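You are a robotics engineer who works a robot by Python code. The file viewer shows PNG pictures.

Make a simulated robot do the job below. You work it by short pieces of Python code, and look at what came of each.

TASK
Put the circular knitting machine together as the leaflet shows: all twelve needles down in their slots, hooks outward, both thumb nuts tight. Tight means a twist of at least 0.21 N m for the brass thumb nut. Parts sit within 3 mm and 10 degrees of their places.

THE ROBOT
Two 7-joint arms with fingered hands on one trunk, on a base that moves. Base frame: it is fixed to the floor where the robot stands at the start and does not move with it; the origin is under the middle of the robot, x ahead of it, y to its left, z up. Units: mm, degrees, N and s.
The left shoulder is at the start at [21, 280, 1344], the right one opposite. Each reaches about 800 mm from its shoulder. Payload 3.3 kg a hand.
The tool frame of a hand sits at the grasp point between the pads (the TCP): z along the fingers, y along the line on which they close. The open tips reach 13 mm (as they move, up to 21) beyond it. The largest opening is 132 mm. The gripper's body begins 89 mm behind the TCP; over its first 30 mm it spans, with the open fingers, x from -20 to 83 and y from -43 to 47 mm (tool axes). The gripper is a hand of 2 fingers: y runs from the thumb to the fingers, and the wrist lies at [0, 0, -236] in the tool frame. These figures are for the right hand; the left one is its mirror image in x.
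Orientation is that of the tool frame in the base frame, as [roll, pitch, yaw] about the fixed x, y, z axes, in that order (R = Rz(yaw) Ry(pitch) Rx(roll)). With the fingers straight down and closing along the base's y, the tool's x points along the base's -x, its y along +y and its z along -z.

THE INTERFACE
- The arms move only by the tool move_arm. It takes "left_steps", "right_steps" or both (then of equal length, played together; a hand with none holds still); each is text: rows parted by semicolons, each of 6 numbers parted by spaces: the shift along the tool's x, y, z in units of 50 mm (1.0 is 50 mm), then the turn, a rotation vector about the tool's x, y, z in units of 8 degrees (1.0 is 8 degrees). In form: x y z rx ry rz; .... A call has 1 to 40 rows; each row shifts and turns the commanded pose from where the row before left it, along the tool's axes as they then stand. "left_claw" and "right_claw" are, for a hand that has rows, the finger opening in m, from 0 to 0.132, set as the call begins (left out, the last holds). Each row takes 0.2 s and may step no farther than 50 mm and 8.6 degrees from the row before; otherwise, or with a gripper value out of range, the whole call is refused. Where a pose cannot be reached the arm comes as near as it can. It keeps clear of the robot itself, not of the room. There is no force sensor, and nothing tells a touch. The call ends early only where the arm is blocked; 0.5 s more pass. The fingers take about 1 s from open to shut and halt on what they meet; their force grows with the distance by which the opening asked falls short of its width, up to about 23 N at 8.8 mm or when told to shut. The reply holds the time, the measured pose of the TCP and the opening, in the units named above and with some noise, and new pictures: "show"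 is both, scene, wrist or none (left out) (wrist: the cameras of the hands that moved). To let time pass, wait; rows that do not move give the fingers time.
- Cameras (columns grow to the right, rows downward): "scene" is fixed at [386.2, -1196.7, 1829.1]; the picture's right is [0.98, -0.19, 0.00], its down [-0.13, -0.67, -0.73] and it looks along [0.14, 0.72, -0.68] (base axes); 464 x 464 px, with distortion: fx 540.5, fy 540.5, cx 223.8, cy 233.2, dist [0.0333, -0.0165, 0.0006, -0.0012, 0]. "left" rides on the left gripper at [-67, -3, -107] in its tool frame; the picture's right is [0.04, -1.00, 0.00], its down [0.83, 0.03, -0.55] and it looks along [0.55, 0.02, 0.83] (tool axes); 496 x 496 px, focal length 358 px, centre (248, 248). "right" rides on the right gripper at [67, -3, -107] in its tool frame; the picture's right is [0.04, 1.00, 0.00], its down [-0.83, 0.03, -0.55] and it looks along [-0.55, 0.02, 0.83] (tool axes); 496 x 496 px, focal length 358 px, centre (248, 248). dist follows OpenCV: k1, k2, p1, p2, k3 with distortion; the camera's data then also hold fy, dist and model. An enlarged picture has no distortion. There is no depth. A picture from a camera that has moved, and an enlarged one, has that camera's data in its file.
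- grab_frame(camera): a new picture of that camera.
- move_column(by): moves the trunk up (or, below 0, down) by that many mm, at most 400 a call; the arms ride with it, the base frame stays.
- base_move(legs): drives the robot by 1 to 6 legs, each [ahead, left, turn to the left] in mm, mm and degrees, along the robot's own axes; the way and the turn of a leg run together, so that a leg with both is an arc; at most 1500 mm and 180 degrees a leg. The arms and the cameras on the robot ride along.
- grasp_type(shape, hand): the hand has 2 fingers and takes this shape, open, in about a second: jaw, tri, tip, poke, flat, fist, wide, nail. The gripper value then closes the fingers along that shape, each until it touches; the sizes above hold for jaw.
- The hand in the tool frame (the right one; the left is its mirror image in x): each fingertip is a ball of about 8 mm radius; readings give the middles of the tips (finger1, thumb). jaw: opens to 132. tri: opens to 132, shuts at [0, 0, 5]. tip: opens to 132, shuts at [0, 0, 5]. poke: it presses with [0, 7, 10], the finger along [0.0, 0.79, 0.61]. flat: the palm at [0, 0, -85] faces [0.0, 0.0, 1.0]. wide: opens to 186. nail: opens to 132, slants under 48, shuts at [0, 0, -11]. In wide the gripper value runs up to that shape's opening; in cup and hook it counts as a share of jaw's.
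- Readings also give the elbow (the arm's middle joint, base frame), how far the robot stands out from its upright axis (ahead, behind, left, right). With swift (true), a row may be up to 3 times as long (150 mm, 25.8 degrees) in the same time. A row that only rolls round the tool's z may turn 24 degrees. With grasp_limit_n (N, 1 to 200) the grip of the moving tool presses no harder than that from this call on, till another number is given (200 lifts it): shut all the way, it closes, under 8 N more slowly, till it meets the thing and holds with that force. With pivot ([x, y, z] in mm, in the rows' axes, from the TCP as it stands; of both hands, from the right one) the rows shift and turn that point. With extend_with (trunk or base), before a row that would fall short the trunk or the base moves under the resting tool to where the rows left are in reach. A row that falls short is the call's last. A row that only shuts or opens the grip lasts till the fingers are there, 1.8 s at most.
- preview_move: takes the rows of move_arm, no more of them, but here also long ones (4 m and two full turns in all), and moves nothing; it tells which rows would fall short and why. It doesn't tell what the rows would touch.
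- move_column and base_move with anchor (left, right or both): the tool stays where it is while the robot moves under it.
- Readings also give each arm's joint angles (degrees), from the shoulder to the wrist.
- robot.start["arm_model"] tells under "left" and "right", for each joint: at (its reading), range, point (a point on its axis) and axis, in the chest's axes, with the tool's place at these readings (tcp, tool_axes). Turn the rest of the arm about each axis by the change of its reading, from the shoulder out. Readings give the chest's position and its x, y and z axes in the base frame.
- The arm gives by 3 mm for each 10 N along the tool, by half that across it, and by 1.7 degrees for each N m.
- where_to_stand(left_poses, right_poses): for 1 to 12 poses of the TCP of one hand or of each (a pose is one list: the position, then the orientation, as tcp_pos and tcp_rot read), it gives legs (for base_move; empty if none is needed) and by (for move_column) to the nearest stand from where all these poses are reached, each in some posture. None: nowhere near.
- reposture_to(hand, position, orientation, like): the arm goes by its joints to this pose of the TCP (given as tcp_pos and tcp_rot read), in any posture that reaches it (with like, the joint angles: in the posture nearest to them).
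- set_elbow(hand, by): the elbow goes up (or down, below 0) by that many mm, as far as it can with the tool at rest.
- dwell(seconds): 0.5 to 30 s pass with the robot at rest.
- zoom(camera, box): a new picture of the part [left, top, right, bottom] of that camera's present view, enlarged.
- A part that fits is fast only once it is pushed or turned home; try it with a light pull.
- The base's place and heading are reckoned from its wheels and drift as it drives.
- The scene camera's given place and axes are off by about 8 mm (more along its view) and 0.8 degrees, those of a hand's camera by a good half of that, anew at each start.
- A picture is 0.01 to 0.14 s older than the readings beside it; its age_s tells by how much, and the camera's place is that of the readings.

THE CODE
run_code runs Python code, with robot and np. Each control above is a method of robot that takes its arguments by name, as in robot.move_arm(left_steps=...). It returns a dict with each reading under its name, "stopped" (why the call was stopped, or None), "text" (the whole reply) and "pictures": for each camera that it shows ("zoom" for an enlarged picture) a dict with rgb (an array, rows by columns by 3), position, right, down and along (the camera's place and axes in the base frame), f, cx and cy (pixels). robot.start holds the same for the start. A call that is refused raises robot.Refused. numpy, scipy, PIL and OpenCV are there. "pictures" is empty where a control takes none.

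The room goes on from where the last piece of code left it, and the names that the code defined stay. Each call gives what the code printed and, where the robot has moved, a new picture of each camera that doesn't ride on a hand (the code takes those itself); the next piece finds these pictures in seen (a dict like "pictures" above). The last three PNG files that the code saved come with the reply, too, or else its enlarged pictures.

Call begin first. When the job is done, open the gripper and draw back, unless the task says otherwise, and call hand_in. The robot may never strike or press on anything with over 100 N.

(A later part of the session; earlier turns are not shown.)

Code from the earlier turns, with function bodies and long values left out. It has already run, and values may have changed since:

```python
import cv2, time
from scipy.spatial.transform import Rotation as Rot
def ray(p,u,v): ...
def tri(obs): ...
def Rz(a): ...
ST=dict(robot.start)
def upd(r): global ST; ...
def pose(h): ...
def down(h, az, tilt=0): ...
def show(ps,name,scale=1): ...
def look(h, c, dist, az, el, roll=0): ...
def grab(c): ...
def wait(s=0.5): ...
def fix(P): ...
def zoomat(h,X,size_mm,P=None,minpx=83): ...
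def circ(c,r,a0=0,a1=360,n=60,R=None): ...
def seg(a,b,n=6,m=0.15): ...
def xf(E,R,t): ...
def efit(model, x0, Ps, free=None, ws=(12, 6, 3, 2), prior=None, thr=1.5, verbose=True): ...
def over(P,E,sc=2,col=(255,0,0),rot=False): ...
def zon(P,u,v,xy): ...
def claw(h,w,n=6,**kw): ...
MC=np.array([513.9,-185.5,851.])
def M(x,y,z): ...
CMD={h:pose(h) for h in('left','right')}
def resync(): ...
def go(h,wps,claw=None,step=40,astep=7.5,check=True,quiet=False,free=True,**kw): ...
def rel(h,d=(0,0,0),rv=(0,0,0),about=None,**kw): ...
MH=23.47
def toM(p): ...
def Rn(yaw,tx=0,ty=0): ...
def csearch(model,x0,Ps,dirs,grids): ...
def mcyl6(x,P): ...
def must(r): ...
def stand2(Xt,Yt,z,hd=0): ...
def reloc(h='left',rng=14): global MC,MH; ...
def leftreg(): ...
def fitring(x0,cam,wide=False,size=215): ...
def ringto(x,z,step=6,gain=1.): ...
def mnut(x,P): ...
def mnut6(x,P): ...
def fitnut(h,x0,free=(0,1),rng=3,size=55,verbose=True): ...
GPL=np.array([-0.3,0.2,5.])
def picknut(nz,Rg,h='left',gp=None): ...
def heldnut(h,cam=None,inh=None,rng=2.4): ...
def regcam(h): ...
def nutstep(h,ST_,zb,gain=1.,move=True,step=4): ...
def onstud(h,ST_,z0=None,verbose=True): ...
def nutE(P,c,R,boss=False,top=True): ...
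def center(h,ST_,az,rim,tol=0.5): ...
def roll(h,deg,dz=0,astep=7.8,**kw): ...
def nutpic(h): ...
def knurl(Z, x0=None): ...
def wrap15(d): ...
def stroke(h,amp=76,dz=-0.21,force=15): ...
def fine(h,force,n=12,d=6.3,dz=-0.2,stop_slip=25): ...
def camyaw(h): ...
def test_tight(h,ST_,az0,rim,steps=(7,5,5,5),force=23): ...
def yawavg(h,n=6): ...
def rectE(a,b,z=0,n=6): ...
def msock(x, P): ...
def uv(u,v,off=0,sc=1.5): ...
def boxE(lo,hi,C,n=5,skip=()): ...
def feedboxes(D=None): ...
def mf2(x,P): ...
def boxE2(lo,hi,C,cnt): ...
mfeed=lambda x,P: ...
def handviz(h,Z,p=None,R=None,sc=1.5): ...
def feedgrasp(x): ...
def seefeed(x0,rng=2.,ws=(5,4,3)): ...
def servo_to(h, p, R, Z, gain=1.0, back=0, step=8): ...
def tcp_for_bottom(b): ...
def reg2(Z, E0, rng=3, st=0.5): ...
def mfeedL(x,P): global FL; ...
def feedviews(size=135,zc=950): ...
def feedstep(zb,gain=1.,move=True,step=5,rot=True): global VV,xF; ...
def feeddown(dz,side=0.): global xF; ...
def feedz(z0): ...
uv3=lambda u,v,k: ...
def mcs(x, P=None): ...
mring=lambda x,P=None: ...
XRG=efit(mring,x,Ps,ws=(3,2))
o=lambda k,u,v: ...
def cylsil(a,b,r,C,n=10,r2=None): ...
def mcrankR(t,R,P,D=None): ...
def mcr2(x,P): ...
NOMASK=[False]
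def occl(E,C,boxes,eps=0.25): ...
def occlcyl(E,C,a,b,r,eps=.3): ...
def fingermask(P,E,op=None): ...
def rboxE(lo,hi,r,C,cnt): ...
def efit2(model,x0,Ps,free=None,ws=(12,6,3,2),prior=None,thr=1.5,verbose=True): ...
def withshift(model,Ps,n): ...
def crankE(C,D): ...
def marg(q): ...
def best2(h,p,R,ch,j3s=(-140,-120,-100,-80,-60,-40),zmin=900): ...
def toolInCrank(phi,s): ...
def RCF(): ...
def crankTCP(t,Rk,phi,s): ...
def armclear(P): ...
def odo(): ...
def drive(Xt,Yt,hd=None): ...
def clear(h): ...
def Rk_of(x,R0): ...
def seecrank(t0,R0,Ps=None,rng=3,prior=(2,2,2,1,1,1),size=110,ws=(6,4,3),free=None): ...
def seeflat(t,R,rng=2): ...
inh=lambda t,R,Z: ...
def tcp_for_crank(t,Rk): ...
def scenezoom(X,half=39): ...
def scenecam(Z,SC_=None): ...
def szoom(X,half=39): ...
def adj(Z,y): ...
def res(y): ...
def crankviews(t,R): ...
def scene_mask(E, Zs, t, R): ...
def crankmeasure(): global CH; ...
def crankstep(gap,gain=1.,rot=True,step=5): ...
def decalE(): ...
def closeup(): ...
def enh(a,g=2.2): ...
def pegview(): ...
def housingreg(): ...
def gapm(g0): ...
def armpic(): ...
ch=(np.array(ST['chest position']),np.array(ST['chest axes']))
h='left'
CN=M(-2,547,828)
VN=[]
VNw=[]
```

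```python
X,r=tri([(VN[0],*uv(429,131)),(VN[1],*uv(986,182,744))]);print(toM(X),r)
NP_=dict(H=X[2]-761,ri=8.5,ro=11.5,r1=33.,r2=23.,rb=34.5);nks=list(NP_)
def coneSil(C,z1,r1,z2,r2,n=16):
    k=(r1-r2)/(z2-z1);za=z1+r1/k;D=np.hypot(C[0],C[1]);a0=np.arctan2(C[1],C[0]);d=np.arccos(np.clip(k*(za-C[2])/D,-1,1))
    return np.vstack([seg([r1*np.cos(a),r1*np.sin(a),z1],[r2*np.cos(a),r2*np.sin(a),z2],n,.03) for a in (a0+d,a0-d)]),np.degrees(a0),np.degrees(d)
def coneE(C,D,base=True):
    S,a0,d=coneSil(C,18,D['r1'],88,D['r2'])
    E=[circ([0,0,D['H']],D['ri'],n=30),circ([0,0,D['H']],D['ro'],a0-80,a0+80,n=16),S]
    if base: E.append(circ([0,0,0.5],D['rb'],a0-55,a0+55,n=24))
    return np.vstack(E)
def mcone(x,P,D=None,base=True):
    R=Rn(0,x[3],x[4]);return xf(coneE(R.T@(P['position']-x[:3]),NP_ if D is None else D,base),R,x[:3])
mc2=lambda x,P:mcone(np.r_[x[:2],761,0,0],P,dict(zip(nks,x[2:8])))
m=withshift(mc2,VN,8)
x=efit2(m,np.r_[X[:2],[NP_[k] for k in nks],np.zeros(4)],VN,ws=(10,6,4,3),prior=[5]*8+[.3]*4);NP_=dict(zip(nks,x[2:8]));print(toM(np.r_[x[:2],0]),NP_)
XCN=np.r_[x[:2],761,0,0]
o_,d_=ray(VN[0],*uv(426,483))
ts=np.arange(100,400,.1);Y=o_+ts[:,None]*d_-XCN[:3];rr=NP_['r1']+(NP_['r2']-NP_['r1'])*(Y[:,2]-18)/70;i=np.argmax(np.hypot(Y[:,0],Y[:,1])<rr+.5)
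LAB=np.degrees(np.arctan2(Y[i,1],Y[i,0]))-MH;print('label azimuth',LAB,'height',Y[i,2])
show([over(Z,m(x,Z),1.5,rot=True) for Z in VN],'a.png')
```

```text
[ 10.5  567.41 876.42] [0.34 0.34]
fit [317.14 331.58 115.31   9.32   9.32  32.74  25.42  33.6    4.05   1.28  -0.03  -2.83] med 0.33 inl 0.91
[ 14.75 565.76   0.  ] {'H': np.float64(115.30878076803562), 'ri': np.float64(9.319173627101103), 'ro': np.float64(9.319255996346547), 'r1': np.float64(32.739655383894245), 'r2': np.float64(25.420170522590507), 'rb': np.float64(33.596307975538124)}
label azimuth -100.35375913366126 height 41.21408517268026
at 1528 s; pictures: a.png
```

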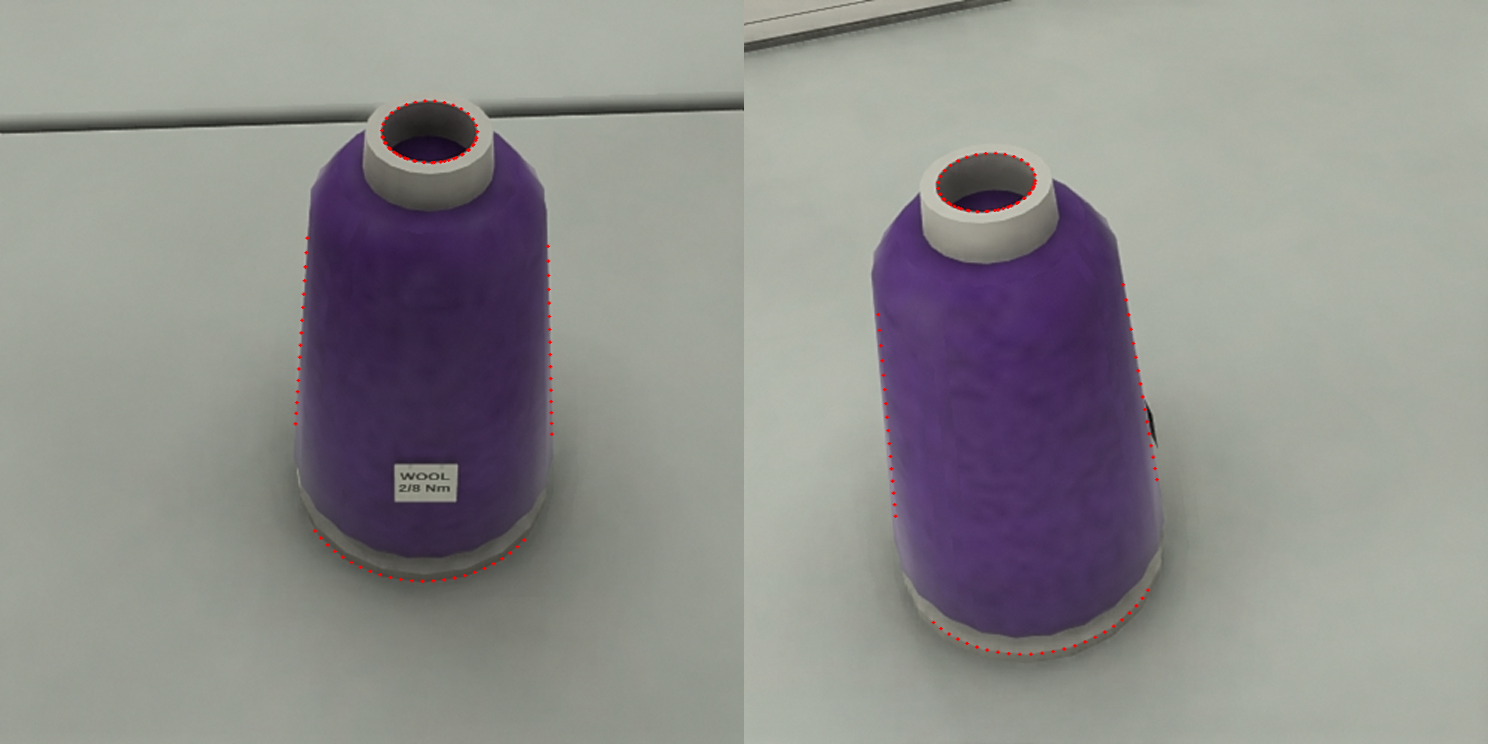

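```python
x=efit2(mc2,np.r_[X[:2],115.4,9.3,12.5,32.7,25.4,34.5],VN,ws=(5,4,3));NP_=dict(zip(nks,x[2:8]));print(toM(np.r_[x[:2],0]),NP_)
XCN=np.r_[x[:2],761,0,0]
Y=o_+ts[:,None]*d_-XCN[:3];rr=NP_['r1']+(NP_['r2']-NP_['r1'])*(Y[:,2]-18)/70;i=np.argmax(np.hypot(Y[:,0],Y[:,1])<rr+.5)
LAB=np.degrees(np.arctan2(Y[i,1],Y[i,0]))-MH;print('label azimuth',LAB,'height',Y[i,2])
print('shoulder',zon(VN[0],*uv(311,195),XCN[:2]+Rz(MH)[:2,:2]@[-24,0])[2]-761)
show([over(Z,mc2(x,Z),1.5,rot=True) for Z in VN],'a.png')
```

```text
fit [312.38 331.4  115.41   9.3   12.54  31.83  25.7   33.93] med 0.63 inl 0.64
[ 10.28 567.38   0.  ] {'H': np.float64(115.4107609293242), 'ri': np.float64(9.303730287367243), 'ro': np.float64(12.539467705246274), 'r1': np.float64(31.830805189799936), 'r2': np.float64(25.70338766396502), 'rb': np.float64(33.92637113129553)}
label azimuth -91.75806446186907 height 39.069676813832416
shoulder 100.10793511356201
at 1528 s; pictures: a.png
```

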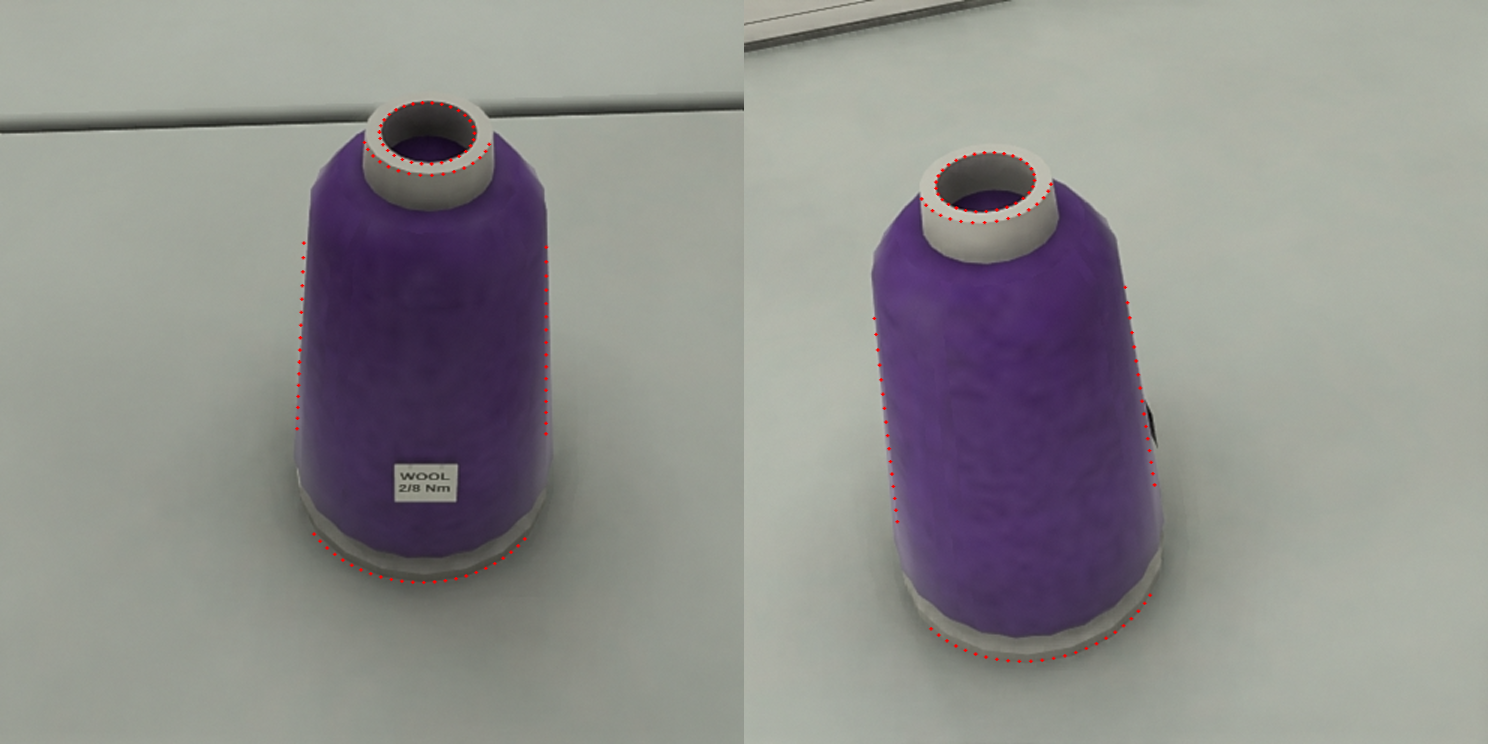

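```python
NP_.update(r1=32.5,r2=25.3,rb=34.)
Rp=down(h,MH-1);GH=84.
def seecone(x0,Z=None,free=(0,1),base=True,rng=3,size=150):
    if Z is None: Z=zoomat(h,x0[:3]+[0,0,62],size)
    m=lambda x,P:mcone(x,P,base=base)
    x=csearch(m,x0,[Z],np.eye(5)[:2],[np.arange(-rng,rng+.1,.5)]*2) if rng else x0
    x=efit2(m,x,[Z],free=list(free),ws=(5,4,3),verbose=False,prior=[3,3,1,2,2]);return x,Z
p=XCN[:3]+[0,0,GH]-Rp@GPL
must(go(h,[(M(-50,575,935),down(h,MH-10,5),20),(p+[0,0,60],Rp,20)],claw=78));wait()
x,Z=seecone(XCN);print(toM(x[:3]),efit.inl)
servo_to(h,x[:3]+[0,0,GH]-Rp@GPL,Rp,Z,back=12,step=10)
x,Z=seecone(x);print(toM(x[:3]),efit.inl)
servo_to(h,x[:3]+[0,0,GH]-Rp@GPL,Rp,Z,step=5)
x,Z=seecone(x);print(toM(x[:3]),efit.inl,'err',x[:3]+[0,0,GH]-Rp@GPL-Z['tp'])
show([over(Z,mcone(x,Z),1.5,rot=True)],'a.png')
```

```text
left t=1529.7 pos=[312.2, 331.1, 910.3] rot=[-180.0, 0.2, 21.0] open=78.7 j=[91.5, 78.7, -110.0, 101.5, -71.4, -3.5, 33.0] stop=None err [-0.39 -0.6   0.3 ] [-0.07  0.19 -0.04]
[  9.94 566.7  761.  ] 0.5686274509803921
  servo [  0.1   -0.19 -48.94] [ 0.08 -0.18  0.12]
[ 10.16 567.49 761.  ] 0.6470588235294118
  servo [ -0.47   0.77 -11.94] [ 0.1  -0.13  0.14]
[  9.81 566.32 761.  ] 0.6764705882352942 err [ 0.05 -0.07  1.08]
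at 1534 s; pictures: scene, a.png
```

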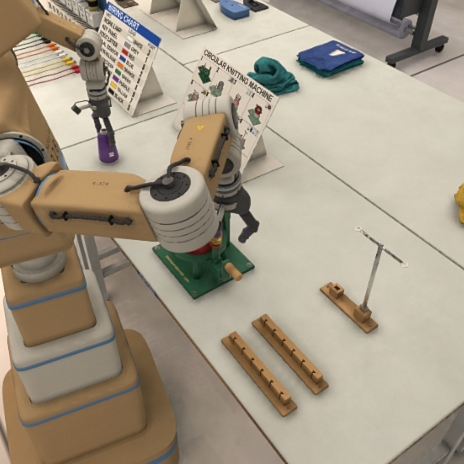

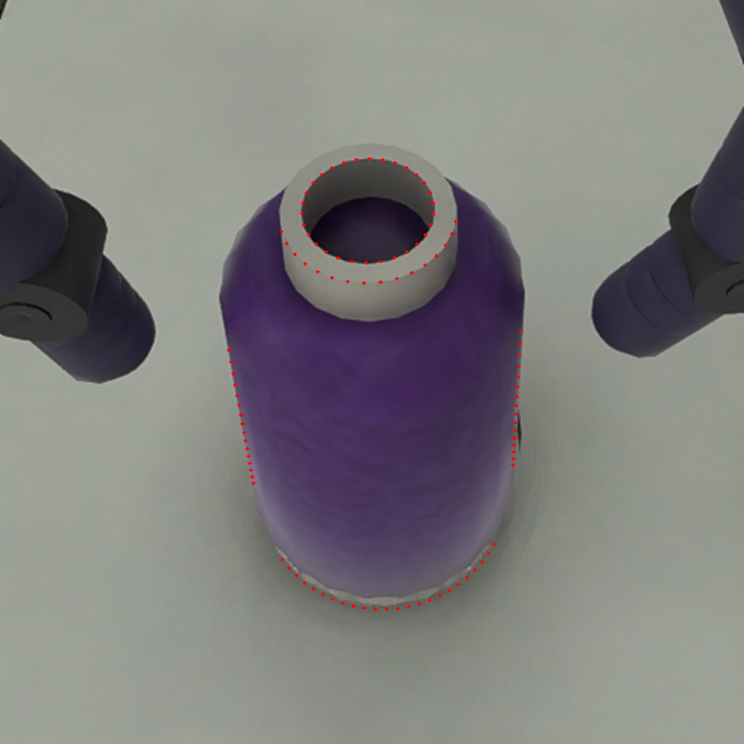

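```python
claw(h,56,4,grasp_limit_n=18);claw(h,30,7);wait()
x,Z=seecone(x,free=(0,1,3,4));print(toM(x[:3]),x[3:],efit.inl,ST['left_opening']);b0=Z['tR'].T@(x[:3]-Z['tp'])
must(rel(h,[0,0,8],step=3,quiet=True));must(rel(h,[0,0,32],step=8,quiet=True));wait()
x1=x.copy();x1[2]+=40;x1,Z=seecone(x1,free=range(5));print(toM(x1[:3]),x1[3:],efit.inl,ST['left_opening'],b0,Z['tR'].T@(x1[:3]-Z['tp']))
Zs=szoom(x1[:3]+[0,0,50],45)
show([over(Z,mcone(x1,Z),1.5,rot=True),cv2.resize(Zs['rgb'],None,fx=1.6,fy=1.6)],'a.png')
```

```text
[ 10.88 566.76 761.  ] [ 0.58 -0.33] 0.8431372549019608 44.5
[ 10.84 567.7  803.14] [ 0.67 -0.63] 0.8235294117647058 44.5 [ 1.08  0.03 87.67] [ 1.15 -0.03 87.01]
at 1541 s; pictures: scene, a.png
```

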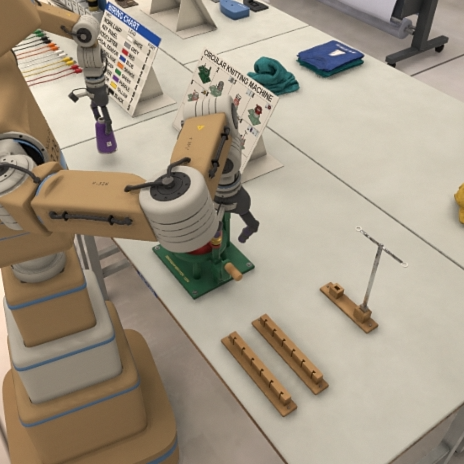

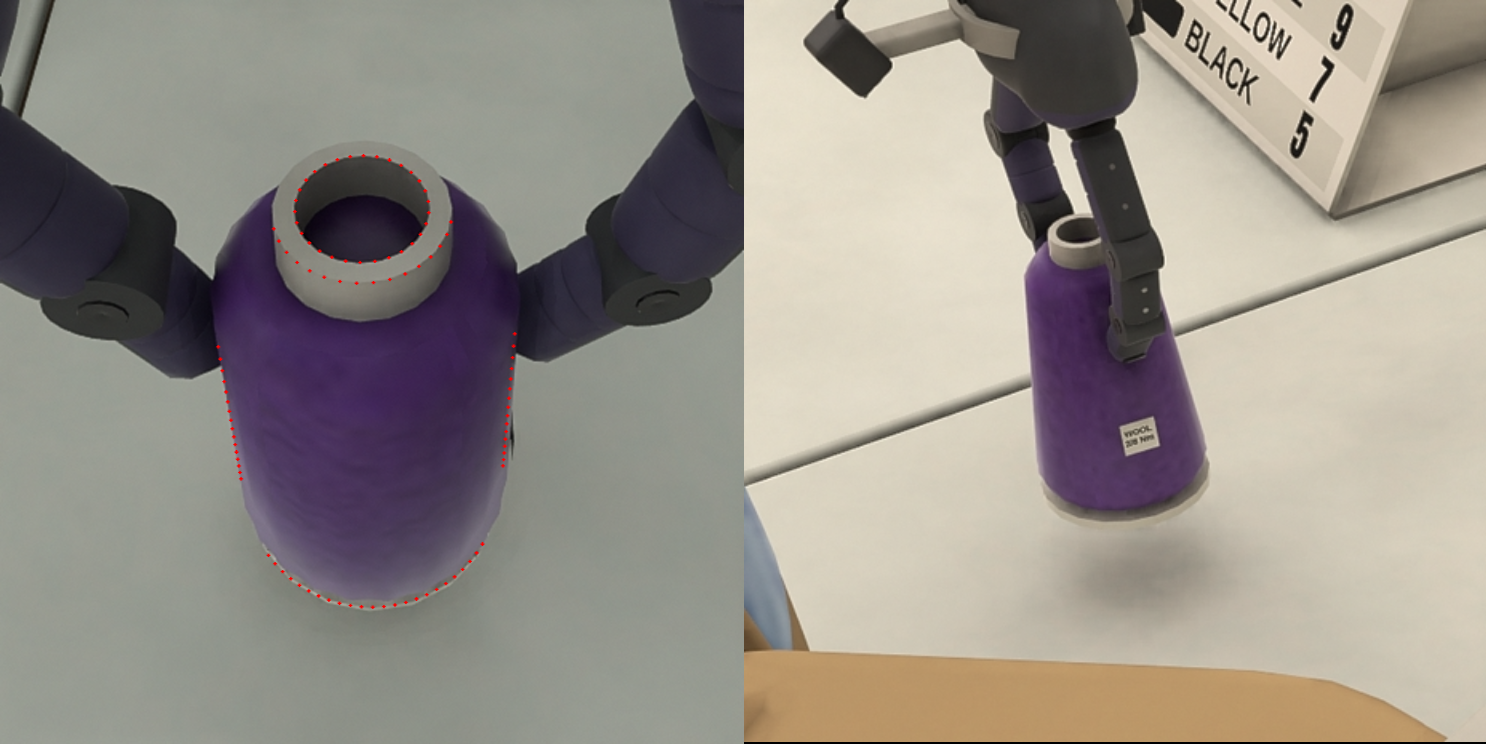

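```python
BH=(b0+Z['tR'].T@(x1[:3]-Z['tp']))/2;CRH=Z['tR'].T@Rn(0,x1[3],x1[4])
Rq=down(h,MH-90);RG=M(*XRG[:3])
def tcp_cone(b): return b-Rq@BH
must(go(h,[(M(20,450,905),down(h,MH-30),25),(M(35,260,900),Rq,25),(tcp_cone(np.r_[RG[:2],800]),Rq,15)]));wait()
def conemeasure():
    P=grab(h);F=fix(P);b=F['tp']+F['tR']@BH;rv=Rot.from_matrix(F['tR']@CRH).as_matrix()[:,2]
    Z=zoomat(h,b+[0,0,50],165,P);x,Z=seecone(np.r_[b,-np.degrees(rv[1]),np.degrees(rv[0])],Z,free=(0,1,3,4),rng=1.5);i1=efit.inl
    E=np.vstack([circ(RG,r_,MH+10,MH+170,n=50) for r_ in XRG[3:5]]+[circ(RG,XRG[4],MH-25,MH+10,n=8),circ(RG,XRG[4],MH+170,MH+205,n=8)])
    Zr=zoomat(h,RG,110,P);m=lambda y,P:np.c_[E[:,:3]+np.r_[y,0],E[:,3:]]
    y=csearch(m,[0,0.],[Zr],np.eye(2),[np.arange(-3,3.1,.5)]*2);y=efit(m,y,[Zr],ws=(3,2),verbose=False)
    e=x[:3]-(RG+np.r_[y,0]);print(' base-ring',Rz(-MH)@e,'base z %.1f'%x[2],'tilt',x[3:],'ring shift',y,'inl %.2f %.2f'%(i1,efit.inl),'lag',pose(h)[0]-CMD[h][0])
    return e,x,[over(Z,mcone(x,Z),1.5,rot=True),over(Zr,np.vstack([m(y,Zr),mcone(x,Zr)]),1.5,rot=True)]
e,x,ims=conemeasure();show(ims,'a.png')
```

```text
left t=1545.9 pos=[483.0, -27.7, 888.0] rot=[-180.0, 0.0, -67.9] open=44.2 j=[88.5, 8.5, -111.0, 83.2, -68.6, 0.3, -2.9] stop=None err [-1.01 -0.46  0.66] [ 0.   -0.    0.06]
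 base-ring [-2.18  0.43 17.95] base z 801.3 tilt [-0.49 -0.36] ring shift [1.27 0.03] inl 0.70 0.91 lag [-0.81 -0.42  0.56]
at 1546 s; pictures: scene, a.png
```

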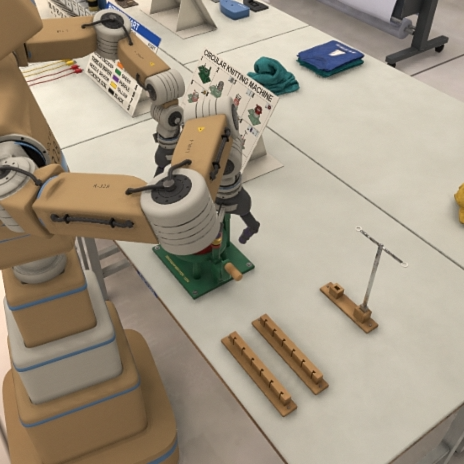

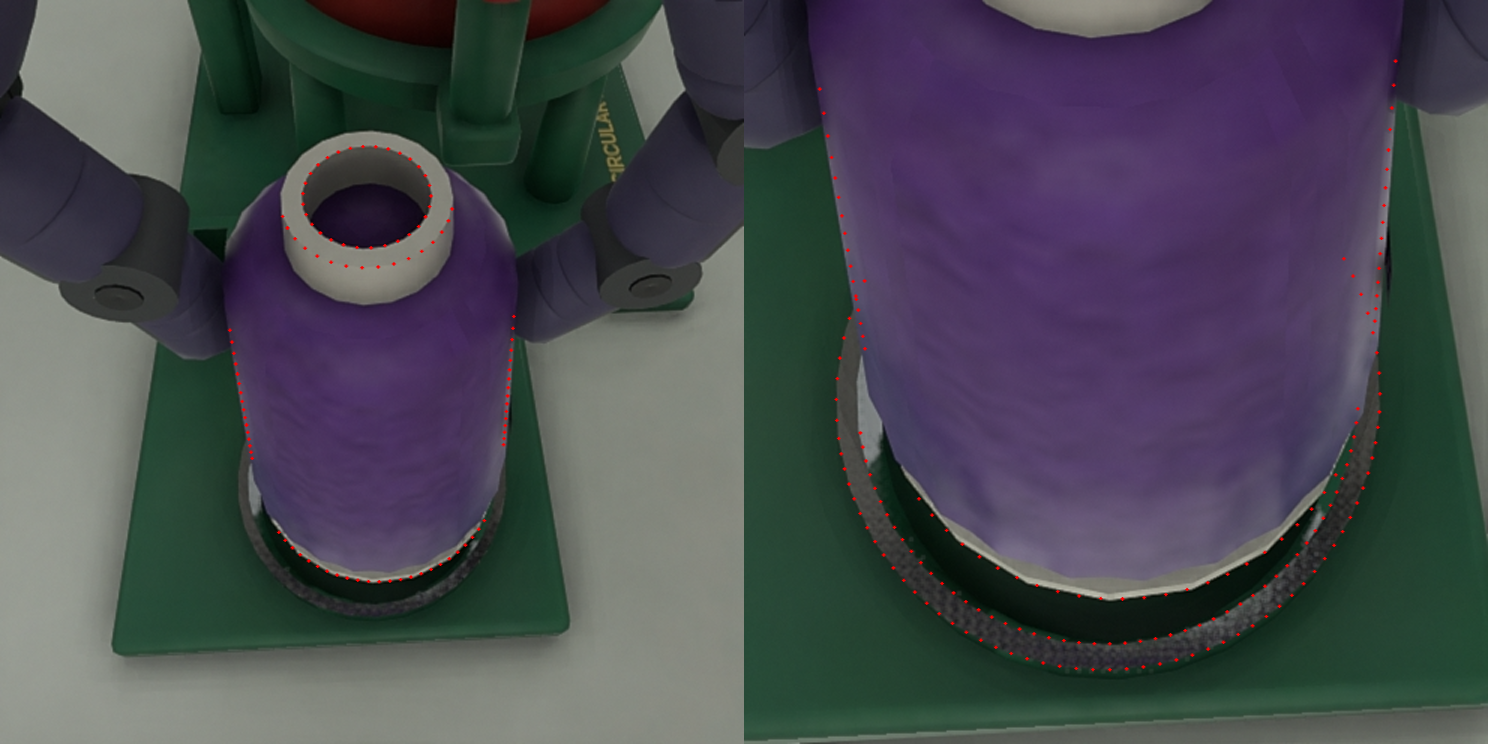

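```python
must(rel(h,np.r_[-e[:2]*0.9,786-x[2]],step=4,quiet=True));wait()
e,x,ims=conemeasure()
if np.abs(e[:2]).max()>0.6:
    must(rel(h,np.r_[-e[:2]*0.7,0],step=4,quiet=True));wait();e,x,ims=conemeasure()
show(ims,'a.png')
```

```text
base-ring [0.09 0.15 3.09] base z 786.4 tilt [-0.37 -0.42] ring shift [-0.09  0.61] inl 0.70 0.91 lag [-1.97  1.    1.41]
at 1548 s; pictures: scene, a.png
```

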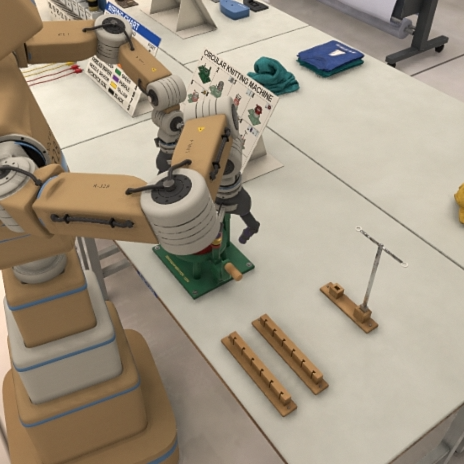

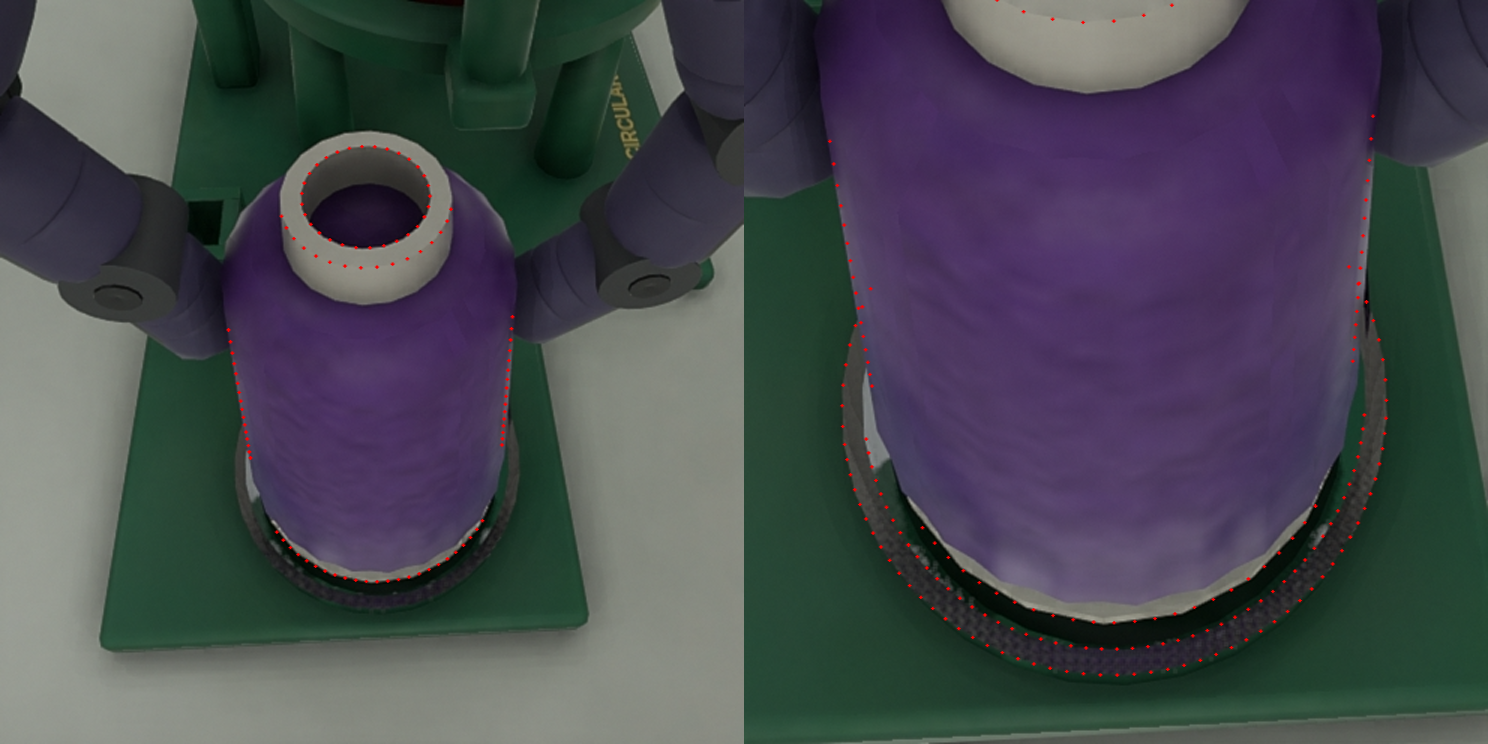

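```python
for d in (8,4,2.5,2,1.5):
    z0=x[2];must(rel(h,np.r_[-e[:2]*0.5*(np.abs(e[:2])>0.5),-d],step=2,quiet=True));wait();e,x,ims=conemeasure()
    if pose(h)[0][2]-CMD[h][0][2]>2.3: break
show(ims,'a.png')
```

```text
base-ring [ 0.11 -0.35 -5.59] base z 777.7 tilt [-0.59 -0.52] ring shift [1.04 0.42] inl 0.68 0.90 lag [-0.27 -0.3  -0.29]
 base-ring [-0.15 -0.67 -9.45] base z 773.8 tilt [-0.62 -0.48] ring shift [0.83 1.22] inl 0.68 0.85 lag [-0.27  0.3   0.01]
 base-ring [ 0.17 -0.2  -9.56] base z 773.7 tilt [-0.52 -0.21] ring shift [0.66 0.12] inl 0.67 0.87 lag [ 0.53 -0.44  3.31]
at 1552 s; pictures: scene, a.png
```

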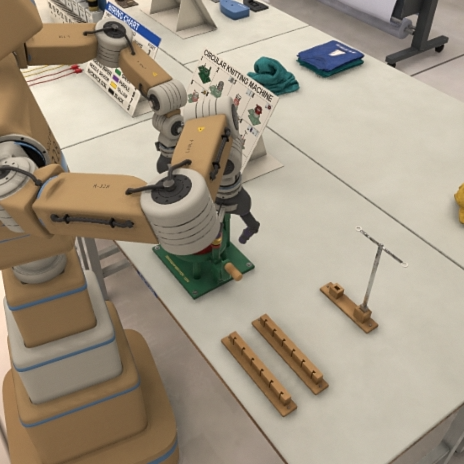

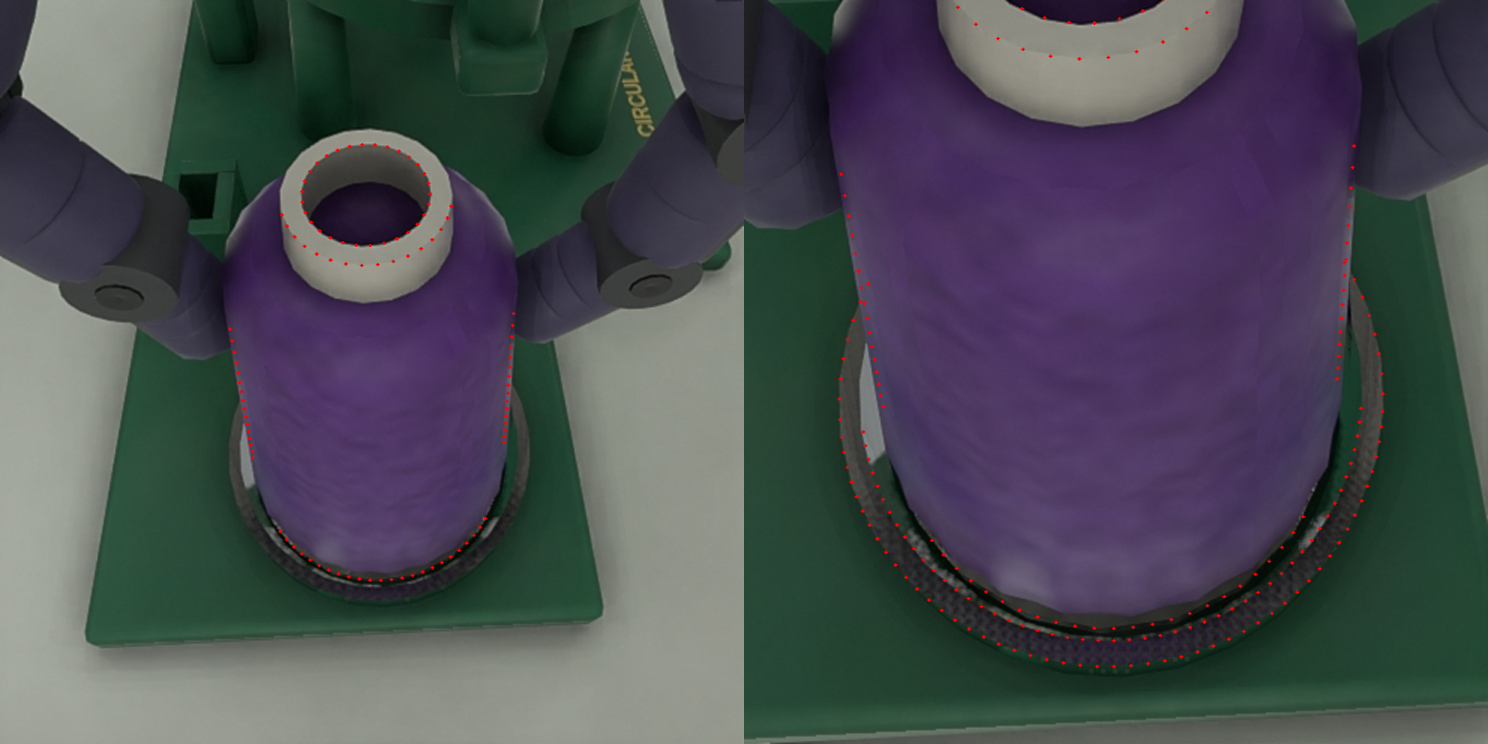

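```python
must(rel(h,[0,0,2.5],step=2,quiet=True));claw(h,52,4);claw(h,76,5);wait()
must(rel(h,[0,0,40],step=10,quiet=True));must(rel(h,Rz(MH)@[0,10,70],step=25,quiet=True));wait();resync()
P=grab(h);Z=zoomat(h,RG+[0,0,45],170,P)
x,Z=seecone(np.r_[RG[:2],773.3,0,0],Z,free=(0,1,3,4),base=False);print(toM(x[:3]),x[3:],efit.inl)
show([over(Z,np.vstack([mcone(x,Z),mring(XRG)]),1.5,rot=True),cv2.resize(P['rgb'][::-1,::-1],None,fx=1.5,fy=1.5)],'a.png')
ch=(np.array(ST['chest position']),np.array(ST['chest axes']))
```

```text
[ 36.29 169.82 773.3 ] [ 0.03 -0.34] 0.8076923076923077
at 1559 s; pictures: scene, a.png
```

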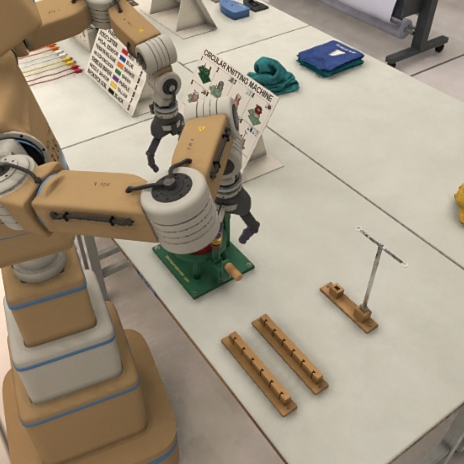

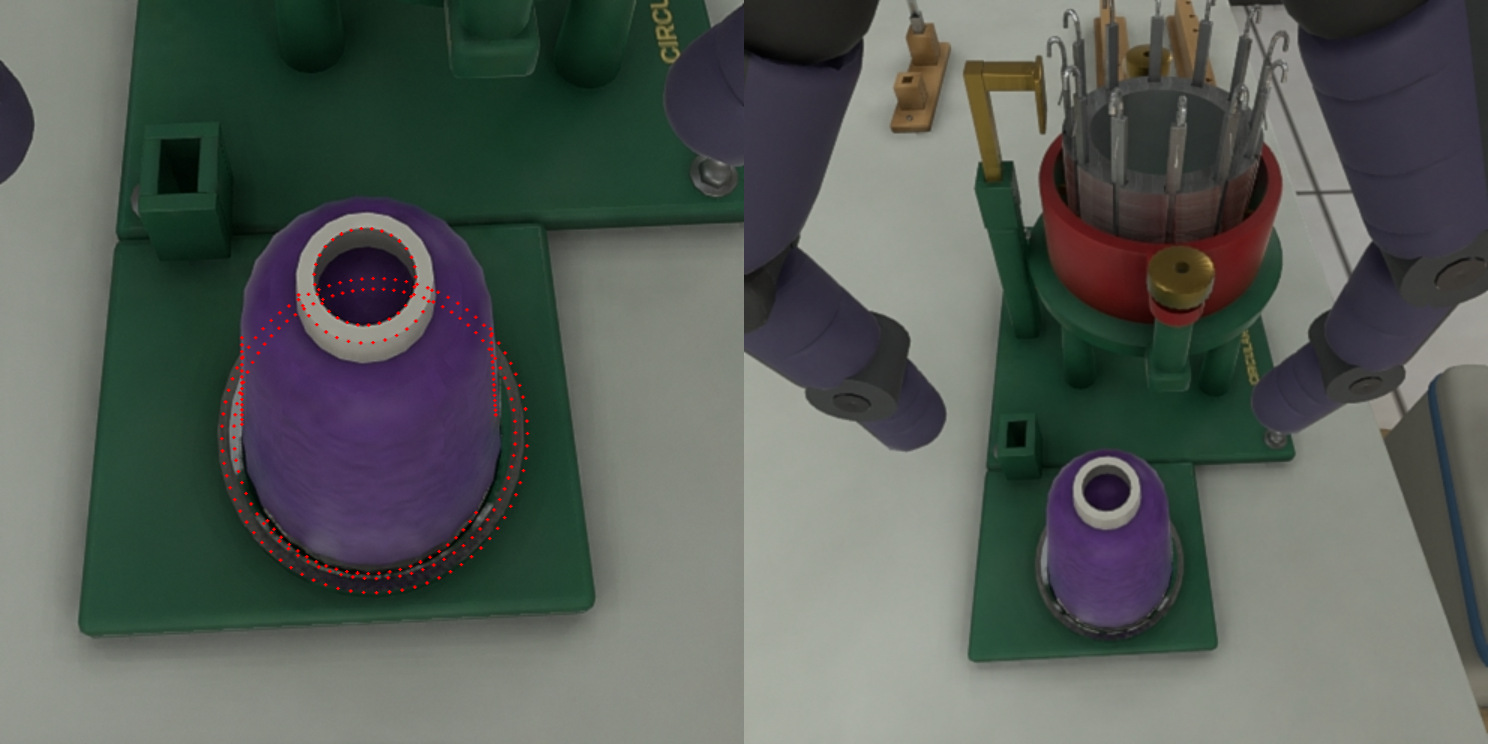

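```python
h='right';Rm_=down(h,MH+115)
print('pick')
for Yt in (-130,-50,30):
  for hd in (0,12):
    print(Yt,hd,[[round(best2(h,M(217.5,-395,z_),Rm_,stand2(-335,Yt,z,hd),(-130,-115,-100,-85))[0]) for z_ in (1007,1070)] for z in (1300,1370,1430)])
print('place')
pw,Rw=look('left',M(85,104,815),330,MH-80,45);print(toM(pw))
for Yt in (180,250,320):
  for hd in (0,12):
    print(Yt,hd,[[round(best2(h,M(85,104,z_),Rm_,stand2(-335,Yt,z,hd),(-130,-115,-100,-85))[0]) for z_ in (1007,1070)]+[round(best2('left',pw,Rw,stand2(-335,Yt,z,hd),(-130,-115,-100,-85))[0])] for z in (1300,1370,1430)])
```

```text
pick
-130 0 [[-99, -99], [-99, -99], [-99, -99]]
-130 12 [[16, 9], [17, 17], [19, 17]]
-50 0 [[-99, -99], [-99, -99], [-99, -99]]
-50 12 [[13, 4], [17, 14], [17, 17]]
30 0 [[-99, -99], [-99, -99], [-99, -99]]
30 12 [[9, -99], [17, 10], [-99, 17]]
place
[ 63.79 249.06 956.56]
180 0 [[6, 6, 17], [5, 6, 18], [4, 5, 16]]
180 12 [[17, 17, 1], [18, 17, -1], [20, 18, -6]]
250 0 [[15, 15, 5], [17, 15, 4], [16, 17, 1]]
250 12 [[17, 17, -15], [17, 17, -99], [20, 17, -99]]
320 0 [[17, 17, -11], [17, 17, -15], [21, 17, -99]]
320 12 [[17, 17, -99], [17, 17, -99], [21, 17, -99]]
at 1559 s; pictures: none, as the robot has not moved
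```

```python
print([round(best2(h,M(217.5,-395,z_),Rm_,stand2(-335,-110,1375,20),(-130,-115,-100,-85))[0]) for z_ in (1007,1070)])
must(go('left',[(M(10,220,1020),down('left',MH-80),20),(M(-40,290,1060),down('left',MH-60,5),30)],claw=40))
r=upd(robot.move_column(by=85));resync();print(r['stopped'],toM(pose('left')[0]),toM(pose('right')[0]),ST['chest position'])
drive(-345,-110,20);print(toM(pose('left')[0]),toM(pose('right')[0]))
ch=(np.array(ST['chest position']),np.array(ST['chest axes']))
```

```text
[17, 15]
left t=1561.3 pos=[369.5, 56.3, 1059.6] rot=[-179.9, -5.1, -37.9] open=38.8 j=[121.4, 39.2, -108.2, 136.8, -70.7, 13.6, 49.1] stop=None err [-0.34  0.87 -0.4 ] [ 0.02 -0.14  0.07]
None [ -40.02  289.55 1143.  ] [ -59.49 -230.33 1152.6 ] [123.7, -220.2, 1373.5]
drive None (array([-341.71, -109.08]), np.float64(20.764174265575846)) [439.0, 300.0, 509.0, 546.0]
[-147.91  210.88 1144.5 ] [ 116.53 -236.84 1153.6 ]
at 1567 s; pictures: scene
```

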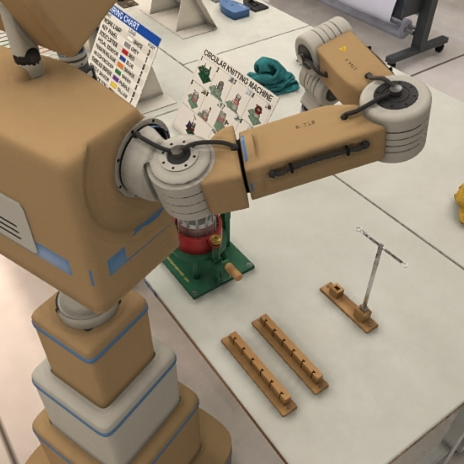

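```python
p,R=look(h,M(0,-20,925),310,MH+105,48);print(toM(p),best2(h,p,R,ch)[0])
must(go(h,[(p,R)],claw=70));wait()
P,Z,x=reloc(h,20);print(MC,MH,odo());im=over(Z,mcyl6(x,Z),1,rot=True)
Rm_=down(h,MH+115);MT=M(217.5,-395.2,1016);VT=[];VTf=[]
for p,R in ((M(140,-380,1085),down(h,MH+5,3)),(M(217.5,-395,1075),Rm_)):
    print(best2(h,p,R,ch)[0]);r=go(h,[(p,R)],claw=50,step=30)
    if r is None: continue
    wait();P=grab(h);VT.append(zoomat(h,MT,165,P));VTf.append(zoomat(h,M(216,-395,805),70,P))
show([im]+[Z['rgb'][::-1,::-1] for Z in VT],'a.png');show([Z['rgb'][::-1,::-1] for Z in VTf],'b.png',1.4)
```

```text
[  36.22 -140.25 1059.19] 27.0
right t=1569.2 pos=[602.4, -314.2, 1059.6] rot=[179.9, 8.5, -53.1] open=69.6 j=[101.4, 29.2, -108.1, 115.6, -65.9, 3.1, 1.7] stop=None err [0.48 0.6  0.41] [-0.06  0.08 -0.12]
fit [ 515.86 -194.25  925.36   22.71    0.      0.  ] med 0.25 inl 0.71
shift [ 0.13  4.13 -0.64  0.68  0.    0.  ]
[ 516.06 -194.51  851.  ] 22.712836270141445 (array([-344.82, -108.57]), np.float64(20.087163729858553))
7.373316717606656
right t=1573.6 pos=[795.9, -492.2, 1085.7] rot=[179.9, 2.9, -152.2] open=50.3 j=[115.3, 60.8, -121.6, 105.9, -76.1, 6.4, 58.0] stop=None err [ 3.98 -1.22  0.7 ] [0.04 0.14 0.09]
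7.815593691619924
right t=1577.5 pos=[871.0, -476.4, 1075.5] rot=[-179.8, 0.1, -42.2] open=50.3 j=[113.0, 46.6, -133.5, 75.2, -67.8, 21.4, -67.9] stop=None err [ 1.79 -1.5   0.5 ] [ 0.22 -0.06  0.09]
at 1578 s; pictures: scene, a.png, b.png
```

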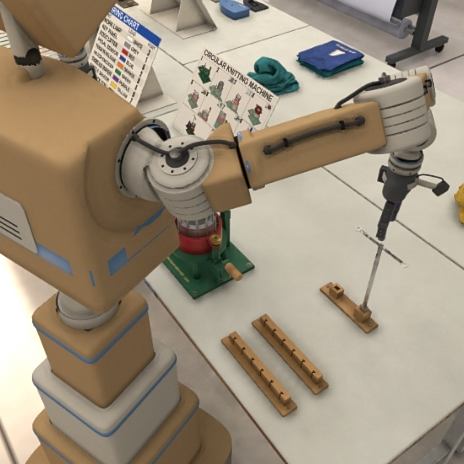

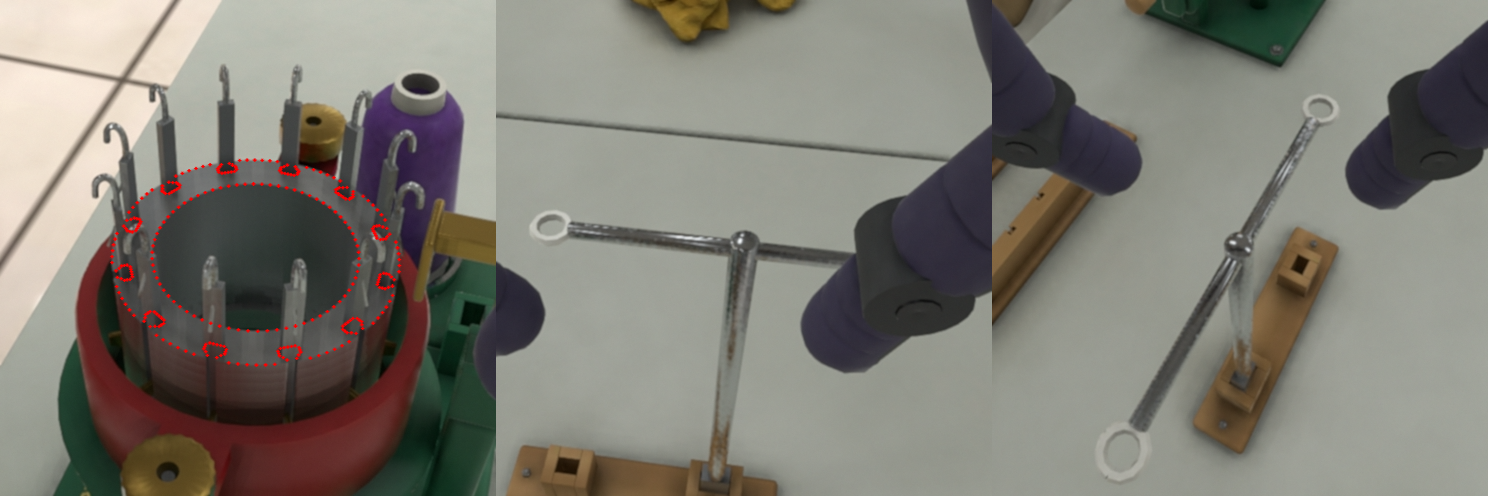

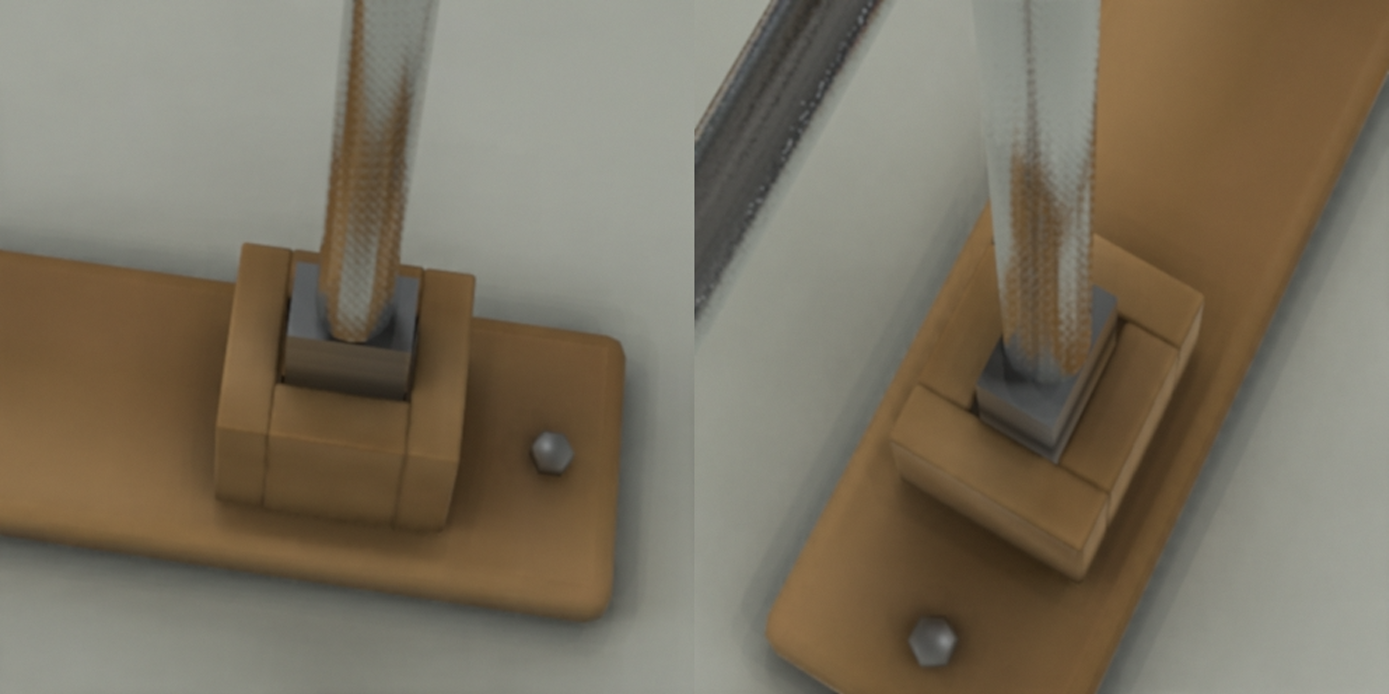

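```python
for k,(a,b) in {'foot -x-y':((414,349),(976,388)),'foot +x-y':((420,277),(1043,427)),'holder -x-y':((460,462),(891,441))}.items():
    X,r=tri([(VTf[0],*uv(*a,0,1.4)),(VTf[1],*uv(*b,694.4,1.4))]);print(k,toM(X),r)
for k,(a,b) in {'ring L':((550,227),(1320,108)),'top':((745,241),(1239,243))}.items():
    X,r=tri([(VT[0],*uv(*a,496,1)),(VT[1],*uv(*b,992,1))]);print(k,toM(X),r)
TP=dict(L=66.5,ri=4.7,ro=7.4,rc=3.,rp=4.5,ft=-204.,fa=5.,fb=8.);tks=list(TP);MLEN=245.;MFOOT=False
def mastE(C,D,part='all'):
    top=[circ([0,s*D['L'],1.0],D['ri'],n=14) for s in(1,-1)]+[circ([0,s*D['L'],0],D['ro'],s*90-130,s*90+130,n=14) for s in(1,-1)]
    top+=[cylsil([0,s*8,0],[0,s*56,0],D['rc'],C,8) for s in (1,-1)]
    top=np.vstack(top+[cylsil([0,0,-8],[0,0,-70],D['rp'],C,8)]);top=occlcyl(top,C,[0,0,5],[0,0,-200],D['rp'],.5);top=occlcyl(top,C,[0,-60,0],[0,60,0],D['rc'],.5)
    zb=-MLEN if MFOOT else D['ft']-9
    F=boxE2((-D['fa'],-D['fb'],zb),(D['fa'],D['fb'],D['ft']),C if not NOMASK[0] else C,(5,7,6)) if not NOMASK[0] else boxAll((-D['fa'],-D['fb'],zb),(D['fa'],D['fb'],D['ft']),(5,7,6))
    if not NOMASK[0] and not MFOOT: F[F[:,2]<zb+.01,0]=np.nan
    F=occlcyl(F,C,[0,0,0],[0,0,D['ft']],D['rp']+.3,0)
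    return top if part=='top' else F if part=='foot' else np.vstack([top,F])
def boxAll(lo,hi,cnt):
    lo=np.array(lo,float);hi=np.array(hi,float);out=[];B=[lo,hi]
    for ax in range(3):
        j,k=(ax+1)%3,(ax+2)%3
        for sj in (0,1):
            for sk in (0,1):
                a=lo.copy();a[j]=B[sj][j];a[k]=B[sk][k];b=a.copy();b[ax]=hi[ax];out.append(seg(a,b,cnt[ax],0.5 if cnt[ax]==1 else min(.2,1.5/(hi[ax]-lo[ax]))))
    return np.vstack(out)
def mmast(x,P,D=None):
    R=Rn(*x[3:6]);return fingermask(P,xf(mastE(R.T@(P['position']-x[:3]),TP if D is None else D,P.get('part','all')),R,x[:3]))
for Z in VT: Z['part']='top'
for Z in VTf: Z['part']='foot'
show([over(Z,mmast(np.r_[M(217.5,-395.2,1015.8),MH,0,0],Z),1,rot=True) for Z in VT+VTf],'a.png')
```

```text
foot -x-y [ 212.97 -403.88  814.85] [0.21 0.21]
foot +x-y [ 221.93 -403.9   816.5 ] [0.45 0.45]
holder -x-y [ 205.06 -411.62  798.18] [0.04 0.04]
ring L [ 217.34 -328.87 1015.92] [0.03 0.03]
top [ 217.19 -395.19 1019.95] [0.14 0.14]
at 1578 s; pictures: a.png
```

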